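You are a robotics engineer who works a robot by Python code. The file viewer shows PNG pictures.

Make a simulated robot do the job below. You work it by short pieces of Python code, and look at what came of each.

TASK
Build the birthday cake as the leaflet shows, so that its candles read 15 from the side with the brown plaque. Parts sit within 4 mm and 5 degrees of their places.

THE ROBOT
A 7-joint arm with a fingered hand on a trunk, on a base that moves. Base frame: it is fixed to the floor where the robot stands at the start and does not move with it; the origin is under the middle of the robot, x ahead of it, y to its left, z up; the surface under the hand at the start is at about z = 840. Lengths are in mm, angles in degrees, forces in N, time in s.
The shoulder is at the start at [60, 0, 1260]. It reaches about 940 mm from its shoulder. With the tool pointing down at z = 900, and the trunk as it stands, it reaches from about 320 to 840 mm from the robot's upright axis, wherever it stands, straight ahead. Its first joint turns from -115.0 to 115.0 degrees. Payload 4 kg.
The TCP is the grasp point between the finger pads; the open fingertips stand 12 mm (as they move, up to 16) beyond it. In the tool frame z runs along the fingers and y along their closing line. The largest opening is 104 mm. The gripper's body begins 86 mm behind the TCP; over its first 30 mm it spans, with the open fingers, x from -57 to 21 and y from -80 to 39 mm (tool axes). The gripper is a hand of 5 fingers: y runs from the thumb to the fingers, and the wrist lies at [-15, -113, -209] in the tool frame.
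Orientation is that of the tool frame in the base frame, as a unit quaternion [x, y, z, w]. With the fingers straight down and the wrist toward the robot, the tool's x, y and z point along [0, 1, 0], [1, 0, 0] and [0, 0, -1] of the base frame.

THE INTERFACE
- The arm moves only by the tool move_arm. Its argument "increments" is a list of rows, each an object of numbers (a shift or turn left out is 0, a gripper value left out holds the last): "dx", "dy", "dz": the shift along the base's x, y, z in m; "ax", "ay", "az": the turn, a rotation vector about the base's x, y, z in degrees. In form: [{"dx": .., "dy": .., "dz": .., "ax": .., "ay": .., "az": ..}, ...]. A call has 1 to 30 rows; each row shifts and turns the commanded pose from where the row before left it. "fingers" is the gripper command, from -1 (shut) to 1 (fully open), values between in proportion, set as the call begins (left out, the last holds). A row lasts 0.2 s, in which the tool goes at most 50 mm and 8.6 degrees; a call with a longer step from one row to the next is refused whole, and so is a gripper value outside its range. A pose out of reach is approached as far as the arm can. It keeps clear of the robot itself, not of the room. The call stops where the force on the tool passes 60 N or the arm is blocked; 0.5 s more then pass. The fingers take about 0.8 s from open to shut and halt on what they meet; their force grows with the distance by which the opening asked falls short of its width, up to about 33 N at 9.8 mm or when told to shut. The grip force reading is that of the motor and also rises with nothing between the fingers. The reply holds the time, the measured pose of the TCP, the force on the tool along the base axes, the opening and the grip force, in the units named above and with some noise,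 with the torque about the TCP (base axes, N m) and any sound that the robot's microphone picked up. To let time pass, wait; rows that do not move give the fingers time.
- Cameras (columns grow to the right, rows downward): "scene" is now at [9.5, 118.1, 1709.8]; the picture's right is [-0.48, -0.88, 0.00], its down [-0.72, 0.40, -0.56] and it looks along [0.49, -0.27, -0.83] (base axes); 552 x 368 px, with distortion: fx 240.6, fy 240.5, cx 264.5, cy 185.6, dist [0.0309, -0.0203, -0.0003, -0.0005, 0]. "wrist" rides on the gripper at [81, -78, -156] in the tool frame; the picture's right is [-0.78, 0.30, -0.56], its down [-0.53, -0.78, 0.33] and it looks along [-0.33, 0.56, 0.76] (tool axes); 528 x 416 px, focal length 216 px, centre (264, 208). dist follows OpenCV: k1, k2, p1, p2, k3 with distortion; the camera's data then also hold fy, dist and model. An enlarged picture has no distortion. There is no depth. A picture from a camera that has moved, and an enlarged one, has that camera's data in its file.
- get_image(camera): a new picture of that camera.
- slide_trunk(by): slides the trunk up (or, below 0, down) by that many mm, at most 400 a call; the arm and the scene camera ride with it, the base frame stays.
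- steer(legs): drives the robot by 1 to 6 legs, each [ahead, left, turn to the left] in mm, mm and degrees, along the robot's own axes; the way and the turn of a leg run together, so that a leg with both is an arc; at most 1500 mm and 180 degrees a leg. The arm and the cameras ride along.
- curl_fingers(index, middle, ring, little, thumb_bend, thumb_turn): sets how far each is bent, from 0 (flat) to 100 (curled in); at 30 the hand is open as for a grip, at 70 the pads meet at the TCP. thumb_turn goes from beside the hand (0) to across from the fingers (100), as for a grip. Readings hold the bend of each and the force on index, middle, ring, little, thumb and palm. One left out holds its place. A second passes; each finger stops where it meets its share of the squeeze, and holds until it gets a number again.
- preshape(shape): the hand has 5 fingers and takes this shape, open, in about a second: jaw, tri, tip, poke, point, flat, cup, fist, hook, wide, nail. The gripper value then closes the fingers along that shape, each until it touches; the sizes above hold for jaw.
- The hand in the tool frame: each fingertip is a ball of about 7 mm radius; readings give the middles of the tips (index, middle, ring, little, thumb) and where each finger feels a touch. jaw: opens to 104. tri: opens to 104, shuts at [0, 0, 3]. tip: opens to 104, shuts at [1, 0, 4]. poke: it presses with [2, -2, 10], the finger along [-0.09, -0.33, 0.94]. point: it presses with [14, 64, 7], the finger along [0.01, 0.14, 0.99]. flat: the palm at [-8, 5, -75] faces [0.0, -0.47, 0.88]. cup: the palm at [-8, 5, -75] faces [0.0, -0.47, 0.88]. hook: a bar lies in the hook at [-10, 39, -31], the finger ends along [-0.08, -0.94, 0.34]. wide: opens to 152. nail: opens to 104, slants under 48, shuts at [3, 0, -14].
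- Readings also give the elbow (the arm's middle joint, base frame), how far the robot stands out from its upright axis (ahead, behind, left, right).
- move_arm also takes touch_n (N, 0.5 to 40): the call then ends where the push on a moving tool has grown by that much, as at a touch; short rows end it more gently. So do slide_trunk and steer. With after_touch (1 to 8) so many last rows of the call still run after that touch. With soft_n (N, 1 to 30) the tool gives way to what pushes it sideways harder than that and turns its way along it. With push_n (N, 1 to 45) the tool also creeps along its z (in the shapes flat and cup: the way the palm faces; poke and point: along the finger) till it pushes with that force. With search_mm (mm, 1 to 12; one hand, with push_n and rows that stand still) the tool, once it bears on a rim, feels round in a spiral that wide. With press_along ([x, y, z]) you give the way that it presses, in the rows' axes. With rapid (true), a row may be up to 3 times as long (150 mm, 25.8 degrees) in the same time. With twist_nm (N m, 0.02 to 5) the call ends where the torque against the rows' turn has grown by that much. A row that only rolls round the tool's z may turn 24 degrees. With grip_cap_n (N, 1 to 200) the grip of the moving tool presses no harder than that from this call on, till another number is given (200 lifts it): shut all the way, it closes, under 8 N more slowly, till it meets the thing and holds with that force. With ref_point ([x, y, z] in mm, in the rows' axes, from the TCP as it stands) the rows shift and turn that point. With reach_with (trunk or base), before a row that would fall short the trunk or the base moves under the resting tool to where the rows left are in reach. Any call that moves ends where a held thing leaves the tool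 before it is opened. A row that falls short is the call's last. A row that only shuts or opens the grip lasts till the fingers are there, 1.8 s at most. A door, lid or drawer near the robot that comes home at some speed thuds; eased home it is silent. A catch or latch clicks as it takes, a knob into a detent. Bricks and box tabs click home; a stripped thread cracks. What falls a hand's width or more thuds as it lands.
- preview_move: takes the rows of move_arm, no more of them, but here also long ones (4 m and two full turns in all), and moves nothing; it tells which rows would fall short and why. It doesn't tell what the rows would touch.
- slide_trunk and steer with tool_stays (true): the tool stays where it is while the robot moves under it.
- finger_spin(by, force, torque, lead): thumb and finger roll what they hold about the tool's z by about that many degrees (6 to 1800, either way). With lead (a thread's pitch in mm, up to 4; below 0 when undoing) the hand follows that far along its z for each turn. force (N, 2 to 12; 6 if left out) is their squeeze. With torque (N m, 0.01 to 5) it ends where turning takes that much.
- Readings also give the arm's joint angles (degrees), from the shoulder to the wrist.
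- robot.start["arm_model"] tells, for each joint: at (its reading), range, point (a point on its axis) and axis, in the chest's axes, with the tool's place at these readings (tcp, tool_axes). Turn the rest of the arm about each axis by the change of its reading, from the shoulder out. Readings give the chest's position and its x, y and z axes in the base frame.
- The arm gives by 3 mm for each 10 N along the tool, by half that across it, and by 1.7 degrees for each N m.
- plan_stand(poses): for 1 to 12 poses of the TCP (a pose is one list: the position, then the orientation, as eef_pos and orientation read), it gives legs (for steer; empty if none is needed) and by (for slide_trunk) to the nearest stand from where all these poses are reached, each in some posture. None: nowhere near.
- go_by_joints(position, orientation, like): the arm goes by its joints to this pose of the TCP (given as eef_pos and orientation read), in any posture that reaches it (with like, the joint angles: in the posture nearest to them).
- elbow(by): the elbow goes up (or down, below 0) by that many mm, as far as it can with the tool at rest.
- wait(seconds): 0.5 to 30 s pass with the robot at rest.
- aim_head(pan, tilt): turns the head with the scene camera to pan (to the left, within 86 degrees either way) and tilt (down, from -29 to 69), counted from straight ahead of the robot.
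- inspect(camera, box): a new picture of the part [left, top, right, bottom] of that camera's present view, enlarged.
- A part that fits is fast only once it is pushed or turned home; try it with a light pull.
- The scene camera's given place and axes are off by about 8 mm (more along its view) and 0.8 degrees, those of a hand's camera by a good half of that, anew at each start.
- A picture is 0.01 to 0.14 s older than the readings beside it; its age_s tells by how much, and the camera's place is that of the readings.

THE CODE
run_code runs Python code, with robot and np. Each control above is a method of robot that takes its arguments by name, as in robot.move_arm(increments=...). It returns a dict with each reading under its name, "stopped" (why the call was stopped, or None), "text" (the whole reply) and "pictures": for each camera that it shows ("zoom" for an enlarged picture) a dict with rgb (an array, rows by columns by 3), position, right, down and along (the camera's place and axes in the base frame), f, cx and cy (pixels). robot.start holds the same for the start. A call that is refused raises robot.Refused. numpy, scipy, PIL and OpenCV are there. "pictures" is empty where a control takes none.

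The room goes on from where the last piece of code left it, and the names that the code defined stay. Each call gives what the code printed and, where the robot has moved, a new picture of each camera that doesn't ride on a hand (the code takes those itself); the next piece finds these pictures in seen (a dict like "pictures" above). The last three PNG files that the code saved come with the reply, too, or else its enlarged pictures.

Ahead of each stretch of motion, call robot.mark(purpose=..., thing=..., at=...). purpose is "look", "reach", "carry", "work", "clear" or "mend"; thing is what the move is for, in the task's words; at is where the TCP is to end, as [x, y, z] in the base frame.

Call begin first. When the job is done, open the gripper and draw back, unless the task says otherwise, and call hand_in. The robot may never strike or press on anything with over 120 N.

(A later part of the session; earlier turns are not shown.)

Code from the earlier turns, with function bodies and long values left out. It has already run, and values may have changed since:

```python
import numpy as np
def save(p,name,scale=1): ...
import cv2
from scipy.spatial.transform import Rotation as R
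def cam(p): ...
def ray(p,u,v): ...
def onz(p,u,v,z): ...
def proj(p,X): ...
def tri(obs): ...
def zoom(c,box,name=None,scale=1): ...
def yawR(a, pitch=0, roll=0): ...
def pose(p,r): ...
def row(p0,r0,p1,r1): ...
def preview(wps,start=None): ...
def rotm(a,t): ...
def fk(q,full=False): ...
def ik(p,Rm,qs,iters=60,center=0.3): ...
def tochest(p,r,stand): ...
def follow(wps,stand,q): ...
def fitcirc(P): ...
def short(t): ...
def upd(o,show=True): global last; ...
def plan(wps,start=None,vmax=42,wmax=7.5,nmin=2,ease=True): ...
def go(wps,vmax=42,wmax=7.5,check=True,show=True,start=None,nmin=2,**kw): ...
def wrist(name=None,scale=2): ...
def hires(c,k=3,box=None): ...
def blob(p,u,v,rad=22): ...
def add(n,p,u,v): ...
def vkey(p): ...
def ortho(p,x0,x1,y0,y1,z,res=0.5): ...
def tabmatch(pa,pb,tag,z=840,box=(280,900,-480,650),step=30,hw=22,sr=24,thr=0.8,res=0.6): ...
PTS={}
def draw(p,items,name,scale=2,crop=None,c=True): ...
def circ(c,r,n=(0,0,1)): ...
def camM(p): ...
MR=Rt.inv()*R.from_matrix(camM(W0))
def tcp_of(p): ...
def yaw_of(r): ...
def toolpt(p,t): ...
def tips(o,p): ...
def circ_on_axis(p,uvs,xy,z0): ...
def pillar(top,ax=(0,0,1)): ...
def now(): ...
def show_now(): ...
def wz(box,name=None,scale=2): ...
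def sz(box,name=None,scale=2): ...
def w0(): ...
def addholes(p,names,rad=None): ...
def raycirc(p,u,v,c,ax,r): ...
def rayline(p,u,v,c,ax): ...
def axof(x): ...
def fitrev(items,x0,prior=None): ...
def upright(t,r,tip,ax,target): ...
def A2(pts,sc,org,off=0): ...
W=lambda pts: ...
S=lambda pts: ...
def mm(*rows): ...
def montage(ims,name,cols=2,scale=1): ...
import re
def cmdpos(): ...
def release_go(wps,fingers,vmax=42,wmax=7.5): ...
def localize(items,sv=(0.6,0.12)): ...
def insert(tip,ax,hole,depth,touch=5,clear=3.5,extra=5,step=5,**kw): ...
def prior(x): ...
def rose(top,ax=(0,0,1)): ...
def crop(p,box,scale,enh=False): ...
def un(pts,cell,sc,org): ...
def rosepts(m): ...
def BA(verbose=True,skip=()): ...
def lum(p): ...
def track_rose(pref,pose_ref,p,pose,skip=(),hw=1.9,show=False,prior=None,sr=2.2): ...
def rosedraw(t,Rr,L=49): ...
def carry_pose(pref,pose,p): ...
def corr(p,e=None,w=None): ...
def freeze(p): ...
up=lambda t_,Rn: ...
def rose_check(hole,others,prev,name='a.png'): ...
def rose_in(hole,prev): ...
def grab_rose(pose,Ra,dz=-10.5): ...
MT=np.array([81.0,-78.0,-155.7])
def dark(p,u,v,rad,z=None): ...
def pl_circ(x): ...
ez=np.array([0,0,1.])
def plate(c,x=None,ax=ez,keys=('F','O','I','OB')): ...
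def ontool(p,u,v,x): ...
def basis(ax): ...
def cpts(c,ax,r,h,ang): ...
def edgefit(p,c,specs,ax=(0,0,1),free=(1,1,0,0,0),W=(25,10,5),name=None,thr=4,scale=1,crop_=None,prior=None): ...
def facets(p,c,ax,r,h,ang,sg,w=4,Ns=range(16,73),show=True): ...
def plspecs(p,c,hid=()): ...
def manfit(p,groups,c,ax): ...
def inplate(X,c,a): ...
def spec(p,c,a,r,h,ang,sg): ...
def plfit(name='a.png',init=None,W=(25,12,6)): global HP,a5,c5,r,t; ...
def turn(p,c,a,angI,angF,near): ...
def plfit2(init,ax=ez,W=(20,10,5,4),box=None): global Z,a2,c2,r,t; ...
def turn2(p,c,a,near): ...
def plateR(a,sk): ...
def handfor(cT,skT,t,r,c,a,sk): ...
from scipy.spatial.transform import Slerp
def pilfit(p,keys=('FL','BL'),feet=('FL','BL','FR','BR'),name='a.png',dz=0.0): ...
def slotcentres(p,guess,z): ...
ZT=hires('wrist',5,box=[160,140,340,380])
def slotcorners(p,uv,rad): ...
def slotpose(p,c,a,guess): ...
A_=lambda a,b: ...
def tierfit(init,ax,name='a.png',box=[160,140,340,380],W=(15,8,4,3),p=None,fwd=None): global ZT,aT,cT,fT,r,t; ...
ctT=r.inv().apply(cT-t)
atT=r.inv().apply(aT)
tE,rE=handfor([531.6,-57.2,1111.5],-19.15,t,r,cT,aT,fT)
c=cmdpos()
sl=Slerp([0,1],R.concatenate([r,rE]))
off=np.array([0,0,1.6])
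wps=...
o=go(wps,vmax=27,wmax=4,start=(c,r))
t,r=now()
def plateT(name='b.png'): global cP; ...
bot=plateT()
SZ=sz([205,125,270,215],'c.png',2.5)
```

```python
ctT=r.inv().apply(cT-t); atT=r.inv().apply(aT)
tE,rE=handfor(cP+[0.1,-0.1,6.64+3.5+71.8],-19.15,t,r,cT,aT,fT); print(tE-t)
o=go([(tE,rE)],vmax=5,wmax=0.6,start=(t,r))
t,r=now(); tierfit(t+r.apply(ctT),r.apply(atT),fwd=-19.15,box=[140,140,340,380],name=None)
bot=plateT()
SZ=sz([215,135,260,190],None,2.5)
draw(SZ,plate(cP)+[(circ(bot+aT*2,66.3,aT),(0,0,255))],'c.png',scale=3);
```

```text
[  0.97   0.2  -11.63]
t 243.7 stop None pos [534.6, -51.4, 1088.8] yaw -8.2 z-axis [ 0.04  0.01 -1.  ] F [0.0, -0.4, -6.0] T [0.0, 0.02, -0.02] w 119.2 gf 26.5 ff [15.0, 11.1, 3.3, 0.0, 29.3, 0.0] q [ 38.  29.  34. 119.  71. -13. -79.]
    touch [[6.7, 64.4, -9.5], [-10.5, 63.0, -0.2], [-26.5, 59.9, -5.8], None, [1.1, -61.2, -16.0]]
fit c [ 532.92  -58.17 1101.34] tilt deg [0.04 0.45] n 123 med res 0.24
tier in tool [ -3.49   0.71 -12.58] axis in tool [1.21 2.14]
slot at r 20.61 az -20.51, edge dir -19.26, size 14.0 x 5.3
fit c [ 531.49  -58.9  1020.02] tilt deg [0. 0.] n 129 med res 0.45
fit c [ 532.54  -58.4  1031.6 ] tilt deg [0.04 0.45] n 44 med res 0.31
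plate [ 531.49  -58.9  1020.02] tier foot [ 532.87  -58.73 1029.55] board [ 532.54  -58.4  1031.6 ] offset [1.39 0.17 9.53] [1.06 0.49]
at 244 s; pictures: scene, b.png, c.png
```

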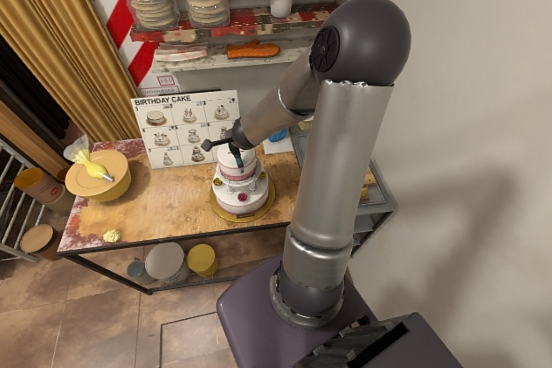

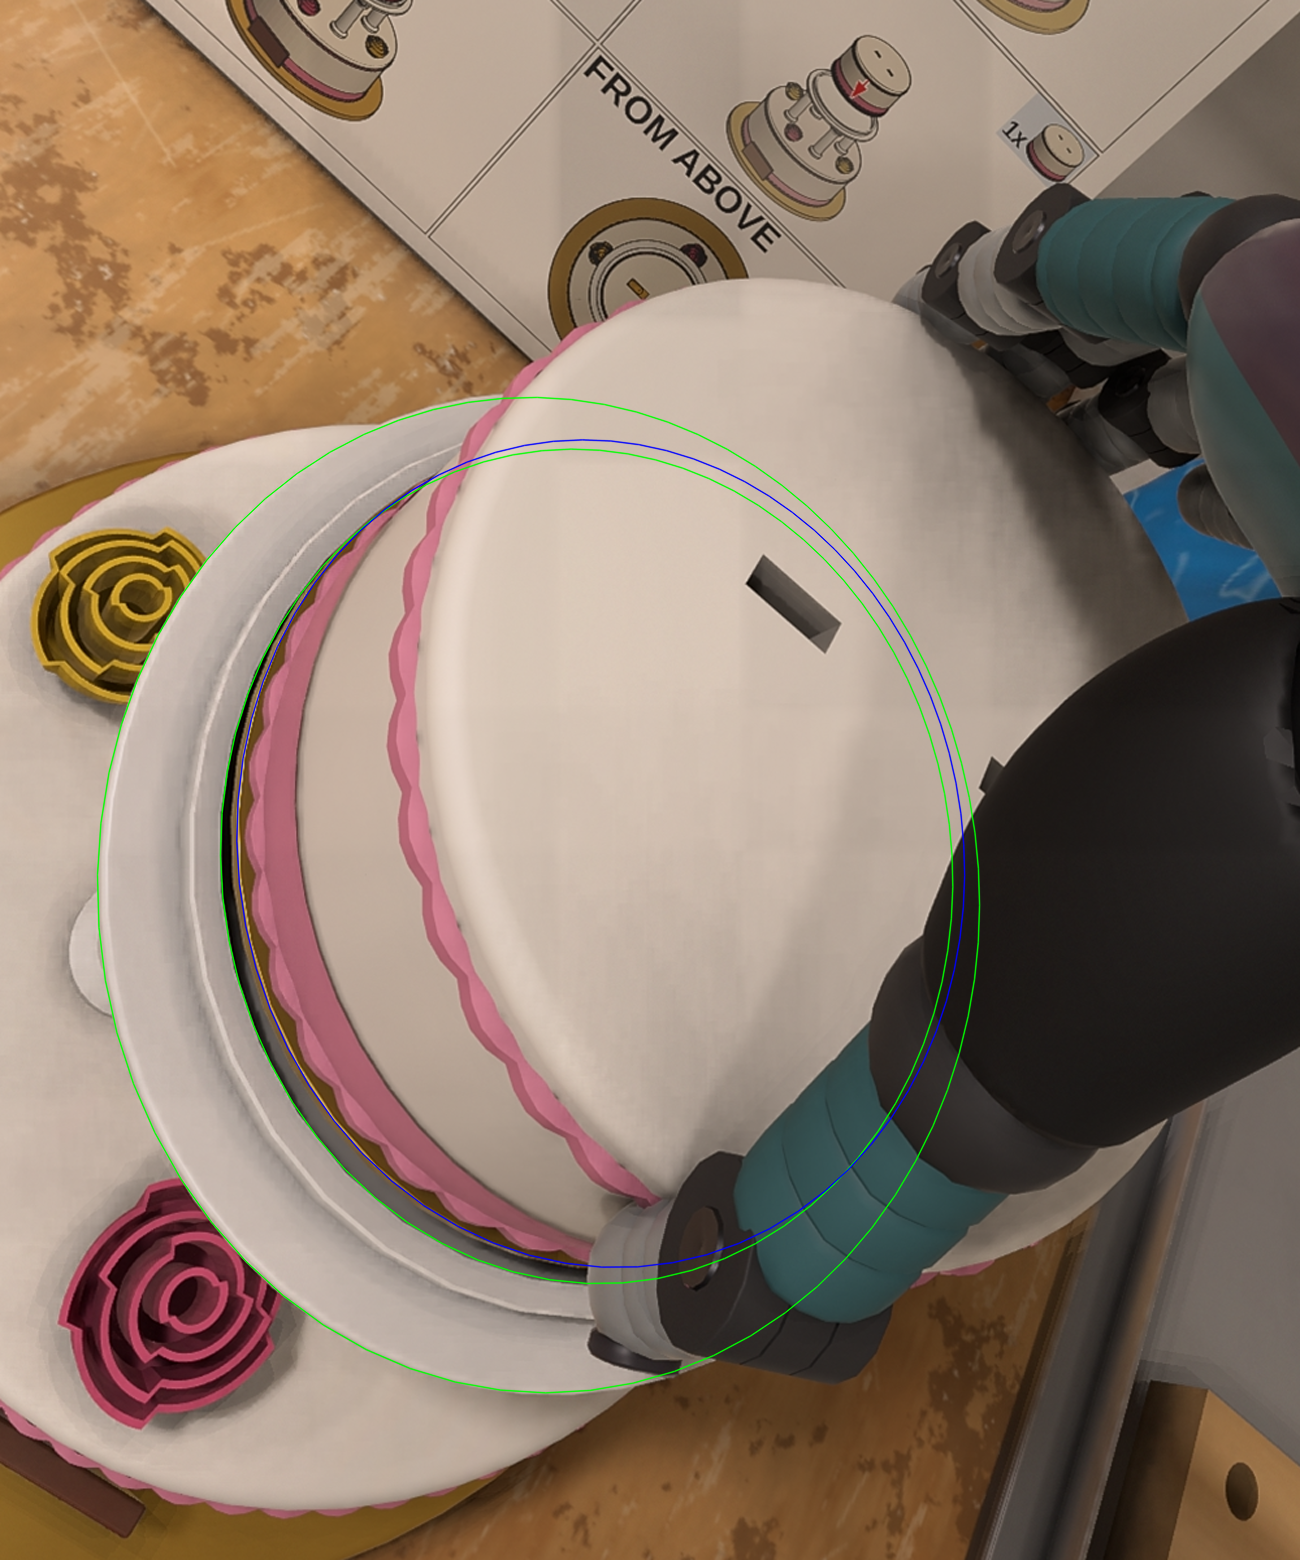

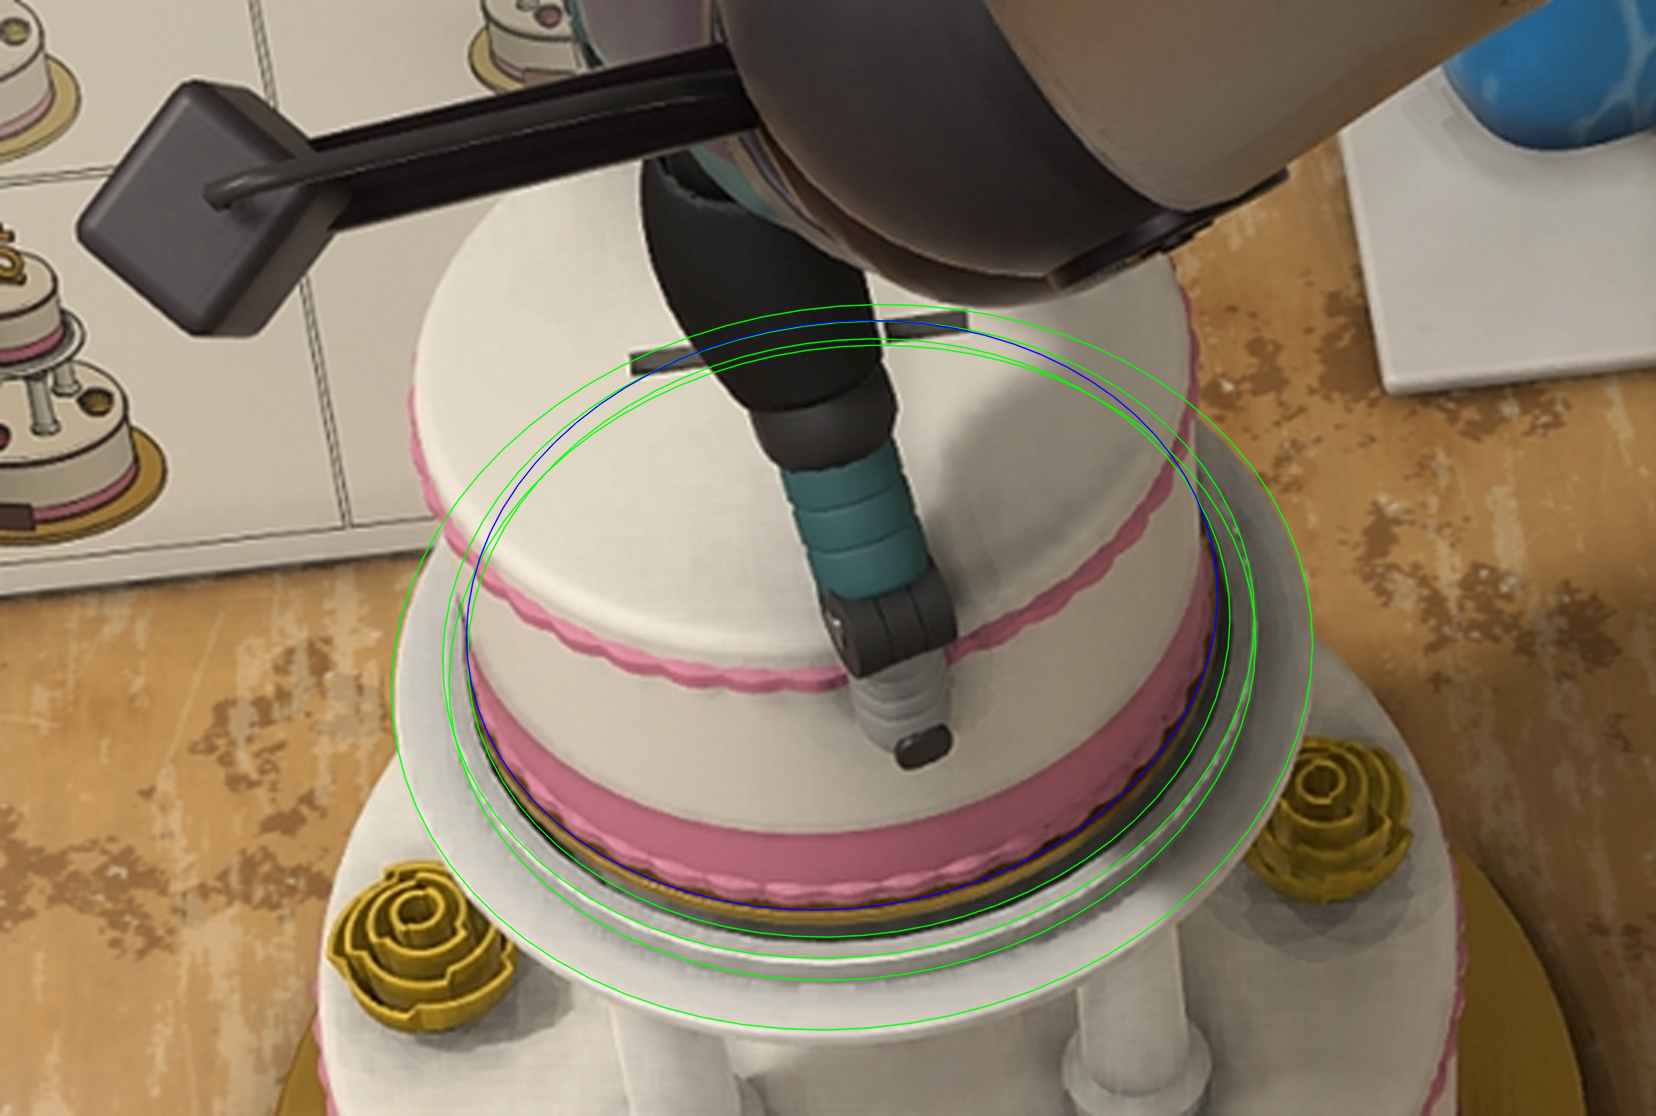

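```python
ctT=r.inv().apply(cT-t); atT=r.inv().apply(aT)
o=upd(robot.move_arm(increments=mm((-0.6,-0.2,-0.8),(-0.5,-0.1,-1.2),(0,0,-2),(0,0,-2),(0,0,-1.5),(0,0,-1.2),(0,0,-1),(0,0,-1),(0,0,-1),(0,0,-1),(0,0,-1)),touch_n=4.5))
t,r=now(); tierfit(t+r.apply(ctT),r.apply(atT),fwd=-19.15,box=[140,140,340,380],name=None)
bot=plateT()
```

```text
t 246.3 stop stopped in row 11: the force on the tool changed by as much as was asked; the commanded pose now lies on the row's line, as far along as the tool got pos [533.0, -54.3, 1078.6] yaw -8.2 z-axis [ 0.04  0.01 -1.  ] F [-0.1, 0.4, -3.6] T [-0.06, -0.14, 0.01] w 119.2 gf 25.7 ff [14.5, 11.1, 3.6, 0.1, 29.6, 0.0] q [ 40.  31.  36. 120.  65. -15. -75.]
    touch [[6.2, 64.7, -9.6], [-11.6, 64.6, -0.4], [-26.2, 61.1, -6.7], None, [-0.4, -61.8, -15.9]]
fit c [ 530.56  -58.85 1091.31] tilt deg [-0.11  0.64] n 124 med res 0.24
tier in tool [ -3.67   0.82 -12.71] axis in tool [1.25 2.13]
slot at r 20.63 az -20.21, edge dir -18.77, size 14.0 x 5.3
fit c [ 530.75  -58.55 1018.63] tilt deg [0. 0.] n 121 med res 0.40
fit c [ 530.51  -59.2  1021.57] tilt deg [-0.11  0.64] n 59 med res 0.47
plate [ 530.75  -58.55 1018.63] tier foot [ 530.7   -59.65 1019.52] board [ 530.51  -59.2  1021.57] offset [-0.04 -1.11  0.88] [-0.23 -0.65]
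at 246 s; pictures: scene, b.png
```

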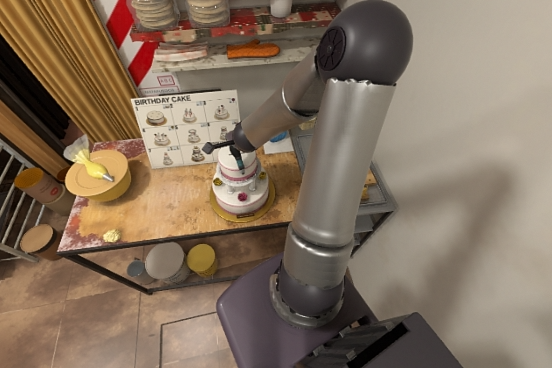

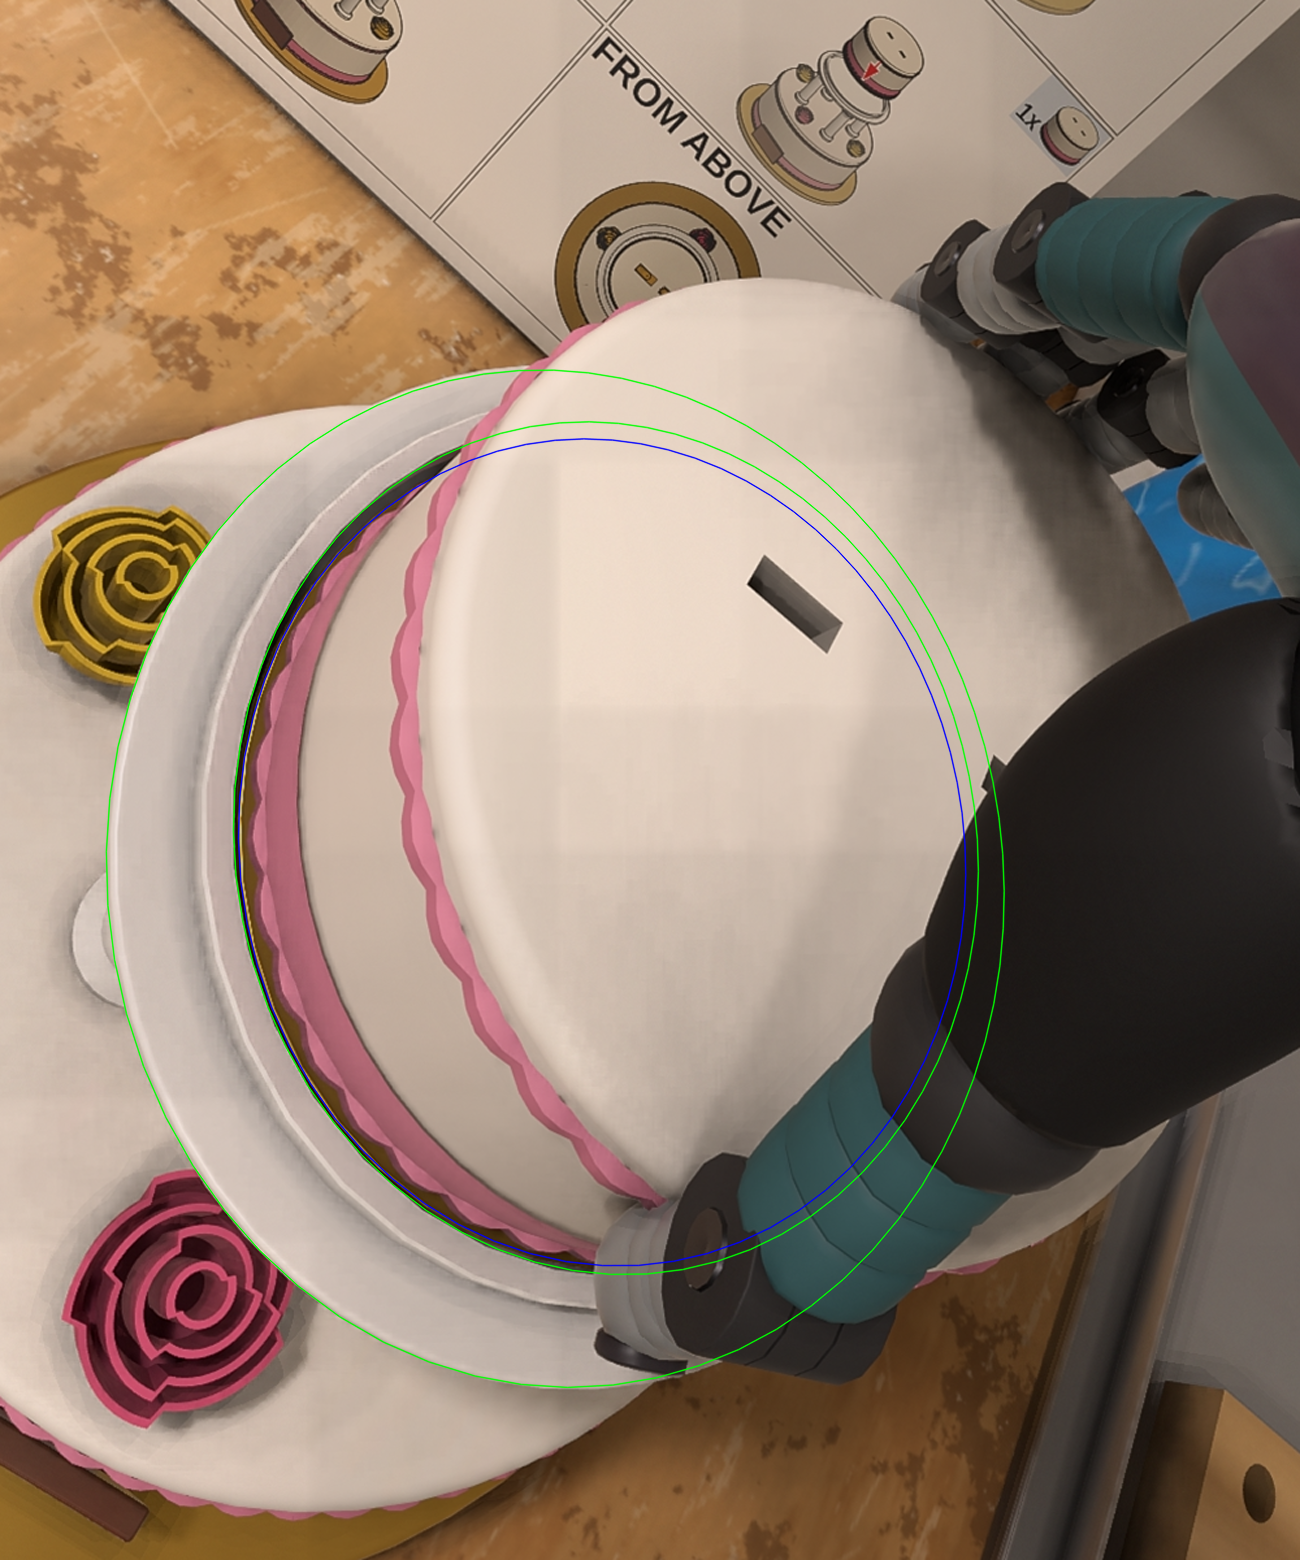

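```python
import time
print({k:np.round(v,1).tolist() for k,v in PTS.items() if not k.startswith('T_')})
print(MT,MR.as_matrix())
```

```text
{'FL': [506.1, -3.8, 933.9], 'BR': [557.9, -110.8, 933.9], 'FR': [478.6, -83.2, 933.9], 'BL': [585.5, -31.4, 933.9], 'rF': [450.8, -29.1, 933.9], 'rR': [503.9, -138.6, 933.9], 'rB': [613.3, -85.6, 933.9], 'rL': [560.3, 24.0, 933.9], 'sL': [607.6, 201.7, 910.7], 'sR': [606.0, 159.8, 910.7], 'ro1': [386.7, -360.9, 893.8], 'ro2': [362.7, -424.4, 894.1], 'ro3': [338.4, -487.8, 893.6], 'ro4': [314.1, -551.5, 893.1], 'rkA': [380.1, -333.8, 867.8], 'rkA0': [380.1, -333.8, 843.8], 'cbA': [298.6, -361.7, 865.9], 'cbB': [324.5, -371.8, 865.3], 'cbC': [249.4, -491.3, 866.9], 'cbD': [274.6, -502.0, 865.9], 'wick5': [300.5, -396.0, 936.4], 'wick1': [272.0, -470.6, 936.5], 'pin1': [444.7, -383.2, 977.7], 'pin2': [420.4, -446.5, 978.0], 'rkB': [469.6, -368.1, 867.8], 'cbA0': [298.7, -361.2, 844.4], 'cbB0': [324.2, -371.8, 842.8], 'k1': [444.6, -383.1, 867.8], 'k2': [420.4, -446.6, 867.8], 'r1_1a': [395.2, -377.7, 884.9], 'r1_1b': [373.4, -374.3, 884.8], 'r1_1c': [369.7, -352.5, 884.6], 'r1_1d': [389.5, -342.3, 884.3], 'r1_1e': [405.2, -357.9, 884.9], 'r1_2b': [375.2, -370.4, 888.9], 'r1_2c': [377.1, -349.4, 888.8], 'r1_2d': [398.1, -351.5, 889.0], 'r1_3a': [394.7, -367.3, 891.9], 'r1_3b': [377.2, -364.6, 891.9], 'r1_3c': [388.3, -350.8, 891.8], 'r1_4a': [392.2, -361.6, 894.3], 'r1_4b': [381.1, -360.7, 893.7], 'r1_2a': [396.1, -372.5, 889.0], 'k3': [396.0, -510.2, 867.8], 'k4': [371.7, -573.6, 867.8], 'h1': [386.7, -360.8, 867.8]}
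[  81.   -78.  -155.7] [[-0.78 -0.53 -0.33]
 [ 0.3  -0.78  0.56]
 [-0.56  0.33  0.76]]
at 246 s; pictures: none, as the robot has not moved
```

```python
robot.mark(purpose='carry',thing='top tier',at=[533,-54,1077])
o=upd(robot.move_arm(increments=mm((0,0,-0.7),(0,0,-0.7),(0,0,0),(0,0,0))))
print(short(o['text']))
tierfit(cT+[0,0,-1],aT,fwd=-19.15)
print('foot',cT-aT*71.8)
```

```text
t 247.2 stop None pos [533.2, -54.4, 1078.2] yaw -8.1 z-axis [ 0.04  0.01 -1.  ] F [-0.6, 0.0, -1.7] T [-0.05, -0.15, 0.03] w 119.2 gf 26.1 ff [13.0, 10.5, 4.6, 0.0, 28.9, 0.0] q [ 40.  31.  36. 120.  64. -15. -74.]
    touch [[5.6, 63.5, -10.2], [-10.8, 64.0, 0.4], [-26.1, 61.4, -7.5], None, [-0.5, -62.1, -16.5]]
time: 247.2
eef_pos: [533.2, -54.4, 1078.2]
orientation: [0.755, 0.655, 0.019, 0.012]
ft_force: [-0.6, 0.0, -1.7]
mean force: [-0.03, -0.19, -2.55]
ft_torque: [-0.05, -0.15, 0.03]
gripper_width: 119.2
gripper_force: 26.1
shape: wide
bend: [23.0, 25.0, 26.0, 29.0, 3.0, 97.0]
finger forces: [13.0, 10.5, 4.6, 0.0, 28.9, 0.0]
fit c [ 531.01  -59.02 1090.95] tilt deg [-0.22  0.75] n 120 med res 0.24
tier in tool [ -3.64   1.1  -12.78] axis in tool [1.38 2.08]
slot at r 20.64 az -20.20, edge dir -18.84, size 13.9 x 5.3
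foot [ 531.28  -59.97 1019.16]
at 247 s; pictures: scene, a.png
```

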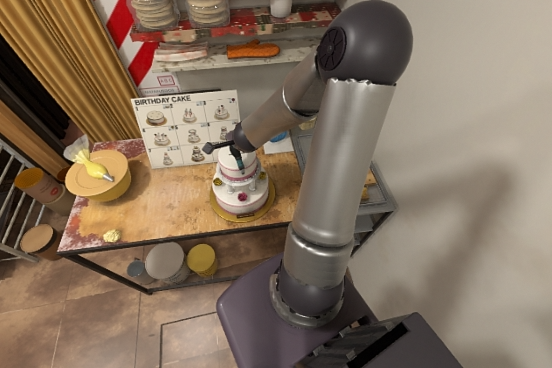

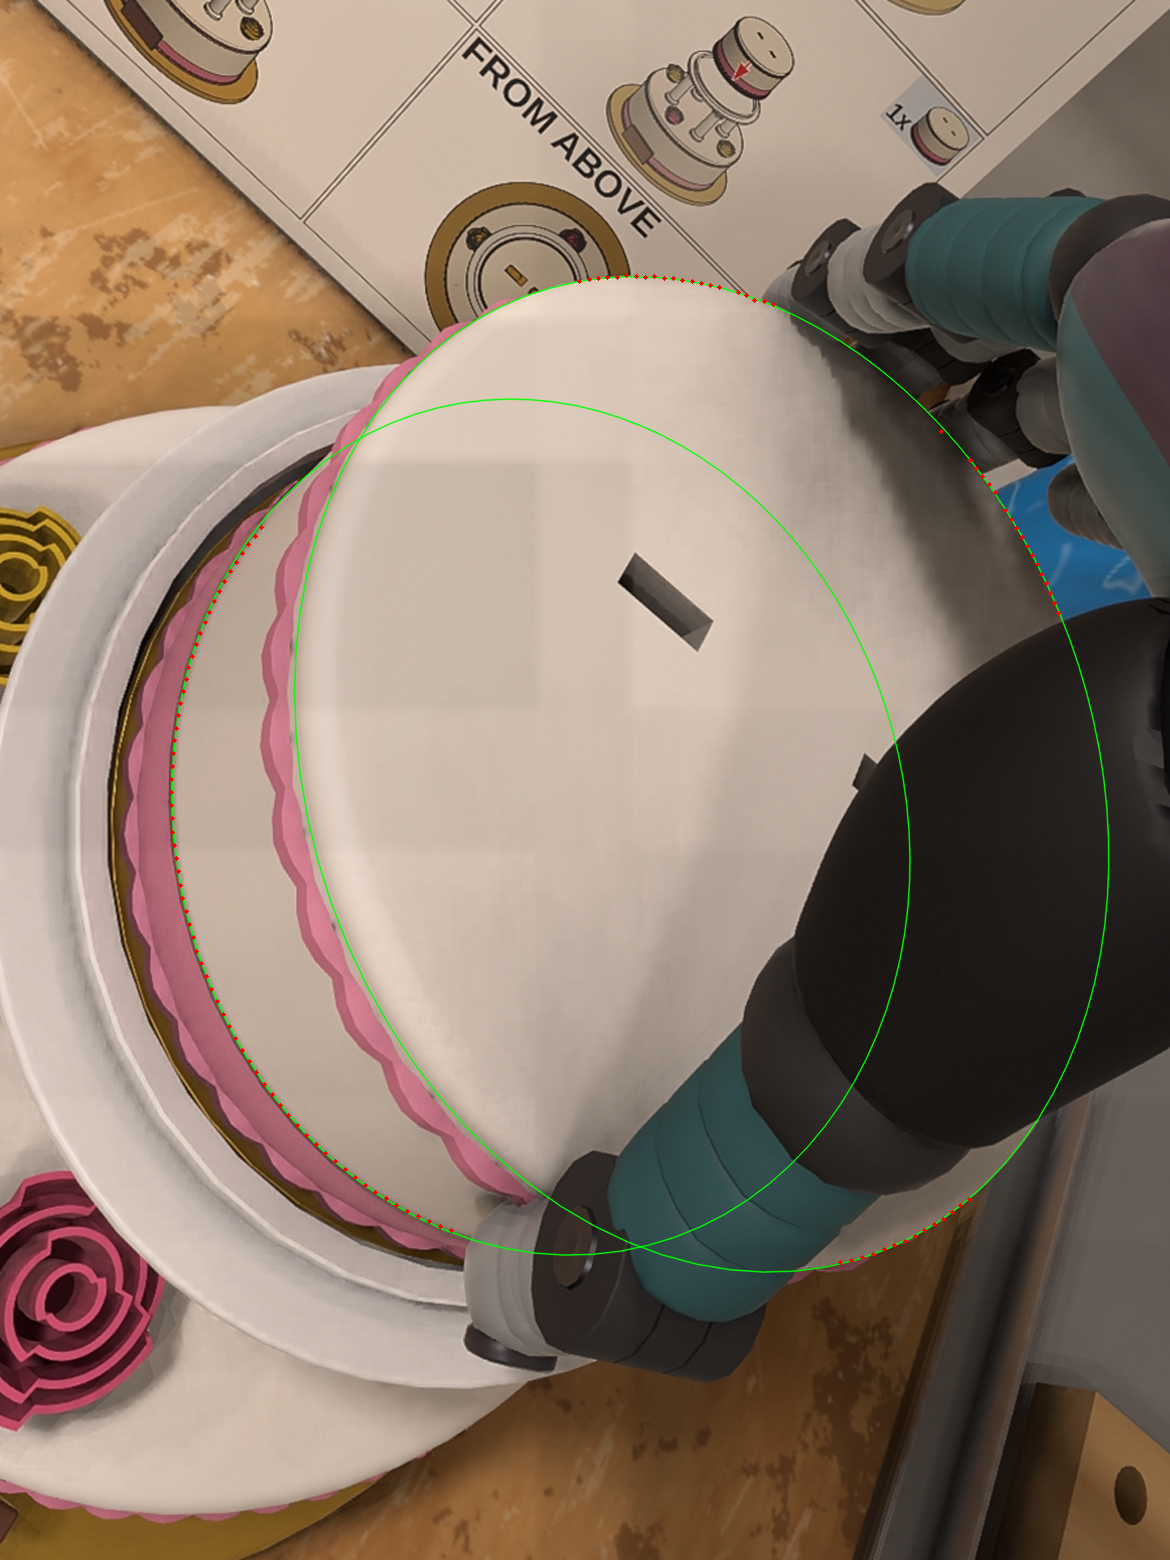

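```python
o=upd(robot.move_arm(increments=mm((0,0,-0.7),(0,0,-0.7),(0,0,-0.4),(0,0,0),(0,0,0))))
print(short(o['text']).split('\n')[4])
tierfit(cT,aT,fwd=-19.15,name=None)
mf=eval(re.search(r'mean force: (\[.*?\])',o['text']).group(1))
if mf[2]>-1.8:
    robot.mark(purpose='clear',thing='top tier',at=[533,-54,1120])
    o=upd(robot.move_arm(increments=[dict()],fingers=1.0))
    tierfit(cT,aT,fwd=-19.15)
    print('foot',cT-aT*71.8, o['fingertips'])
```

```text
t 248.4 stop None pos [533.2, -53.2, 1077.9] yaw -8.1 z-axis [ 0.05  0.01 -1.  ] F [-1.1, 0.4, 1.3] T [-0.08, -0.25, 0.0] w 119.3 gf 25.8 ff [13.3, 10.5, 4.1, 0.0, 29.0, 0.0] q [ 40.  32.  37. 120.  63. -16. -73.]
    touch [[5.4, 63.6, -11.0], [-11.0, 63.5, -0.4], [-26.3, 60.8, -7.3], None, [0.2, -61.7, -16.3]]
mean force: [-0.99, 0.24, 0.95]
fit c [ 530.21  -59.06 1091.39] tilt deg [-0.67  0.79] n 121 med res 0.24
tier in tool [ -3.61   1.05 -13.  ] axis in tool [1.42 1.91]
slot at r 20.64 az -20.44, edge dir -18.98, size 14.0 x 5.3
t 250.7 stop None pos [533.0, -53.7, 1077.6] yaw -8.1 z-axis [ 0.05  0.01 -1.  ] F [0.1, -0.4, 0.5] T [0.0, 0.01, -0.02] w 151.8 gf 0.0 ff [0.0, 0.0, 0.0, 0.0, 0.0, 0.1] q [ 40.  31.  37. 120.  64. -15. -74.]
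fit c [ 530.55  -57.65 1091.16] tilt deg [-0.82  1.01] n 116 med res 0.26
tier in tool [ -3.5    0.93 -12.31] axis in tool [1.52 1.74]
slot at r 20.60 az -20.96, edge dir -19.46, size 14.0 x 5.3
foot [ 531.57  -58.91 1019.37] [[5.9, 82.9, -14.6], [-11.1, 83.8, -12.6], [-27.1, 84.9, -16.1], [-46.2, 77.0, -37.4], [0.0, -84.2, -16.0]]
at 251 s; pictures: scene, a.png
```

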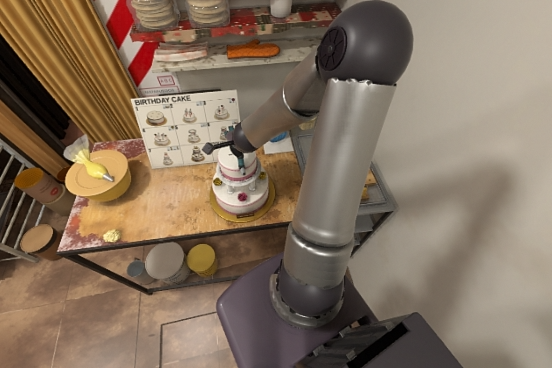

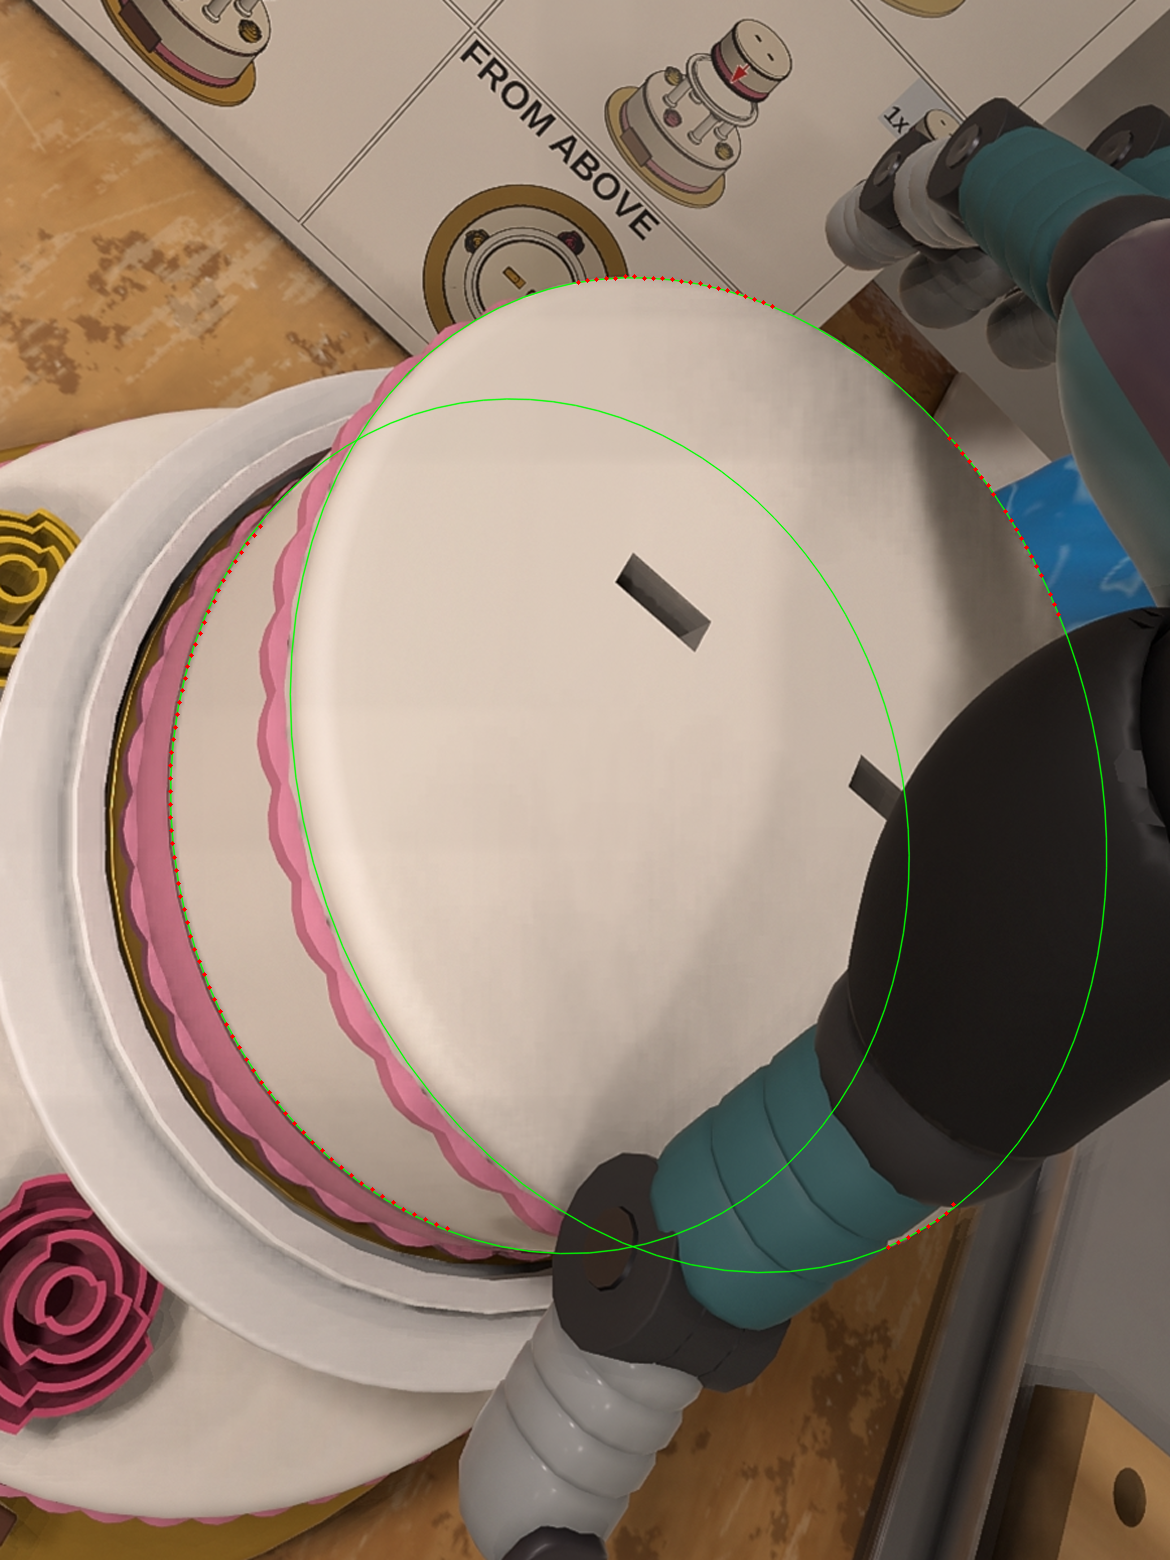

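```python
pics={k:v for k,v in globals().items() if isinstance(v,dict) and 'rgb' in v and 'position' in v and 'kind' in v}
C=(PTS['wick5']+PTS['wick1'])/2-[0,0,30]
L=[]
for k,p in pics.items():
    q=corr(p); d=(C-q['position'])@q['along']
    if d<=0: continue
    uv=proj(q,[PTS['wick5'],PTS['wick1'],PTS['wick5']-[0,0,70],PTS['wick1']-[0,0,70]]); H,W=p['rgb'].shape[:2]
    ins=((uv>0)&(uv<[W,H])).all(1)
    if ins.sum()>=2: L.append((q['f']/d,k,p['kind'],ins.astype(int).tolist(),np.round(q['position']).tolist()))
for l in sorted(L,reverse=True): print(l)
```

```text
(np.float64(2.8821480634786507), 'z2b', 'wrist', [1, 1, 1, 1], [453.0, -280.0, 1186.0])
(np.float64(2.846321495556876), 'H3', 'wrist', [1, 1, 1, 1], [448.0, -267.0, 1102.0])
(np.float64(2.771250566408328), 'HR1', 'wrist', [1, 1, 1, 1], [412.0, -249.0, 1066.0])
(np.float64(2.2928507714611217), 'H2', 'wrist', [1, 1, 1, 1], [453.0, -280.0, 1186.0])
(np.float64(2.0048799871583824), 'Z', 'wrist', [0, 0, 1, 1], [533.0, 175.0, 1127.0])
(np.float64(1.9043012240134245), 'HT', 'wrist', [0, 0, 1, 1], [607.0, -90.0, 1107.0])
(np.float64(1.890160035139864), 'sr', 'scene', [1, 1, 1, 1], [8.0, 115.0, 1707.0])
(np.float64(1.8519001603064689), 'zq', 'wrist', [1, 1, 1, 1], [433.0, 66.0, 1284.0])
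(np.float64(1.8123963222113517), 'HG', 'wrist', [1, 1, 1, 1], [557.0, 20.0, 1104.0])
(np.float64(1.637881014844757), 'zr', 'scene', [1, 1, 1, 1], [7.0, 117.0, 1706.0])
(np.float64(1.3718045803182475), 'Hq', 'wrist', [0, 0, 1, 1], [606.0, -91.0, 1132.0])
(np.float64(1.3430543299927762), 'HRr', 'wrist', [1, 1, 1, 1], [611.0, -94.0, 1142.0])
(np.float64(1.335641547842517), 'H1', 'wrist', [1, 1, 1, 1], [433.0, 66.0, 1284.0])
(np.float64(1.2932301507359978), 'HF', 'wrist', [1, 1, 1, 1], [560.0, 18.0, 1137.0])
(np.float64(1.1864639957036525), 'zt', 'scene', [1, 1, 1, 1], [7.0, 117.0, 1706.0])
(np.float64(0.25453699274748), 'S0', 'scene', [1, 1, 1, 1], [7.0, 117.0, 1706.0])
at 251 s; pictures: none, as the robot has not moved
```

```python
ims=[]
for k in ['z2b','H3','HR1','sr']:
    p=pics[k]; q=corr(p); uv=proj(q,[PTS['wick5'],PTS['wick1'],PTS['wick5']-[0,0,85],PTS['wick1']-[0,0,85]])
    lo=(uv.min(0)-80).astype(int).clip(0); hi=(uv.max(0)+80).astype(int)
    s=min(850/(hi[0]-lo[0]),740/(hi[1]-lo[1])); print(k,lo,hi,s)
    ims.append(crop(p,[lo[0],lo[1],hi[0],hi[1]],s))
montage(ims,'a.png')
```

```text
z2b [ 52 145] [531 423] 1.7745302713987474
H3 [ 738 1015] [1226 1301] 1.7418032786885247
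HR1 [801 805] [1277 1028] 1.7857142857142858
sr [152 114] [504 376] 2.414772727272727
at 251 s; pictures: a.png
```

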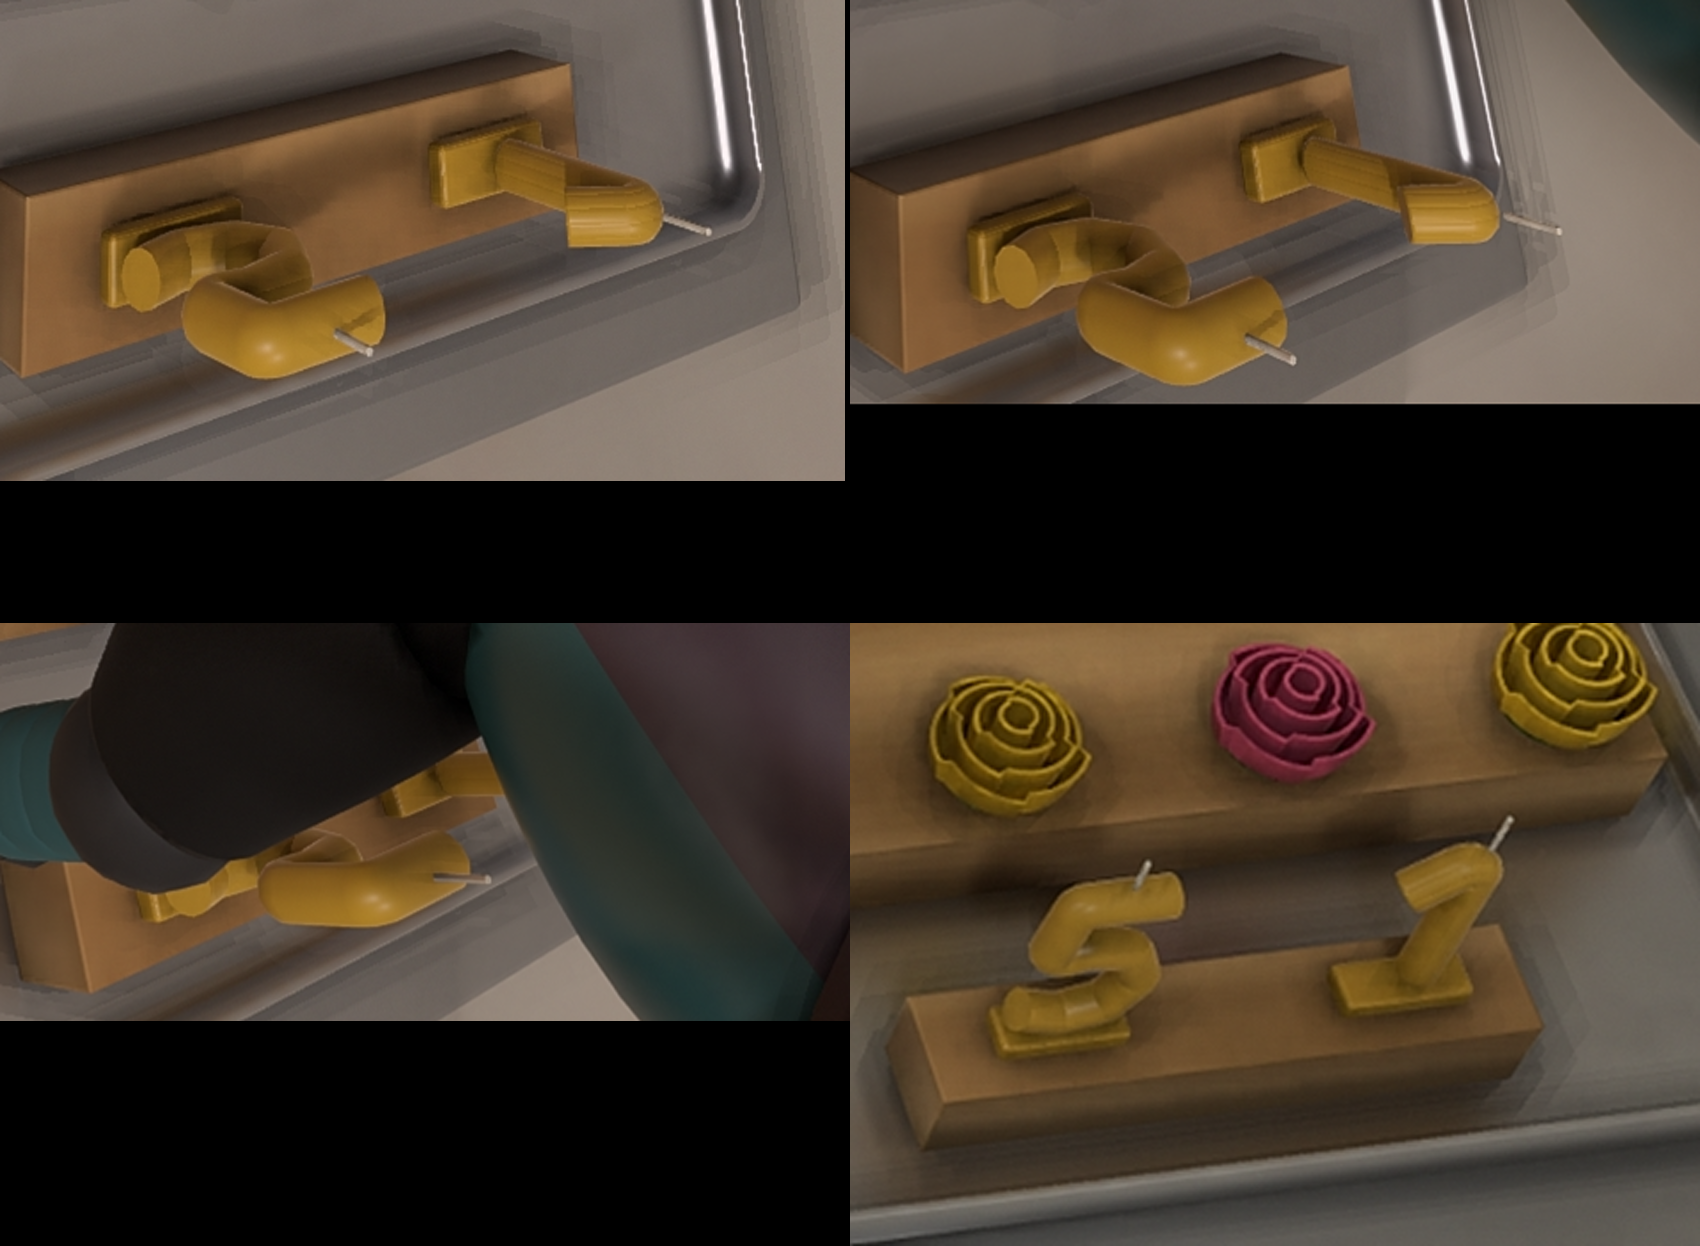

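```python
cb=np.array([PTS[k] for k in('cbA','cbB','cbC','cbD')]); cbc=cb.mean(0); 
d=(cb[2]+cb[3]-cb[0]-cb[1]); d[2]=0; UR=d/np.linalg.norm(d); FW=np.array([-UR[1],UR[0],0]); print(cbc,UR,FW,np.degrees(np.arctan2(FW[1],FW[0])))
for k in('wick5','wick1'): print(k,(PTS[k]-cbc)@UR,(PTS[k]-cbc)@FW)
def rectify(p,o,U,V,ur,vr,s=8,grid=10):
    q=corr(p); us=np.arange(ur[0],ur[1],1/s); vs=np.arange(vr[1],vr[0],-1/s)
    P=o+us[None,:,None]*U+vs[:,None,None]*V
    uv=proj(q,P.reshape(-1,3)).reshape(len(vs),len(us),2).astype(np.float32)-0.5
    im=cv2.remap(p['rgb'],uv[...,0],uv[...,1],cv2.INTER_CUBIC)
    if grid:
        ov=im.copy()
        for g in np.arange(np.ceil(ur[0]/grid)*grid,ur[1],grid):
            x=int((g-ur[0])*s); cv2.line(ov,(x,0),(x,im.shape[0]),(0,255,255),1); cv2.putText(im,'%d'%g,(x+2,12),0,0.4,(255,255,255),1); cv2.putText(ov,'%d'%g,(x+2,12),0,0.4,(255,255,255),1)
        for g in np.arange(np.ceil(vr[0]/grid)*grid,vr[1],grid):
            y=int((vr[1]-g)*s); cv2.line(ov,(0,y),(im.shape[1],y),(0,255,255),1); cv2.putText(im,'%d'%g,(2,y-2),0,0.4,(255,255,255),1); cv2.putText(ov,'%d'%g,(2,y-2),0,0.4,(255,255,255),1)
        im=cv2.addWeighted(im,0.65,ov,0.35,0)
    return im
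o0=np.r_[cbc[:2],866.]
ims=[rectify(pics[k],o0,UR,ez,(-70,70),(-15,80),s=6) for k in('sr','zr','zt','zq')]
montage(ims,'a.png')
```

```text
[ 286.75 -431.71  866.01] [-0.36 -0.93  0.  ] [ 0.93 -0.36  0.  ] -20.87847454867691
wick5 -38.24038588363546 0.16895446628431343
wick1 41.62409261451 0.05461855101964415
at 251 s; pictures: a.png
```

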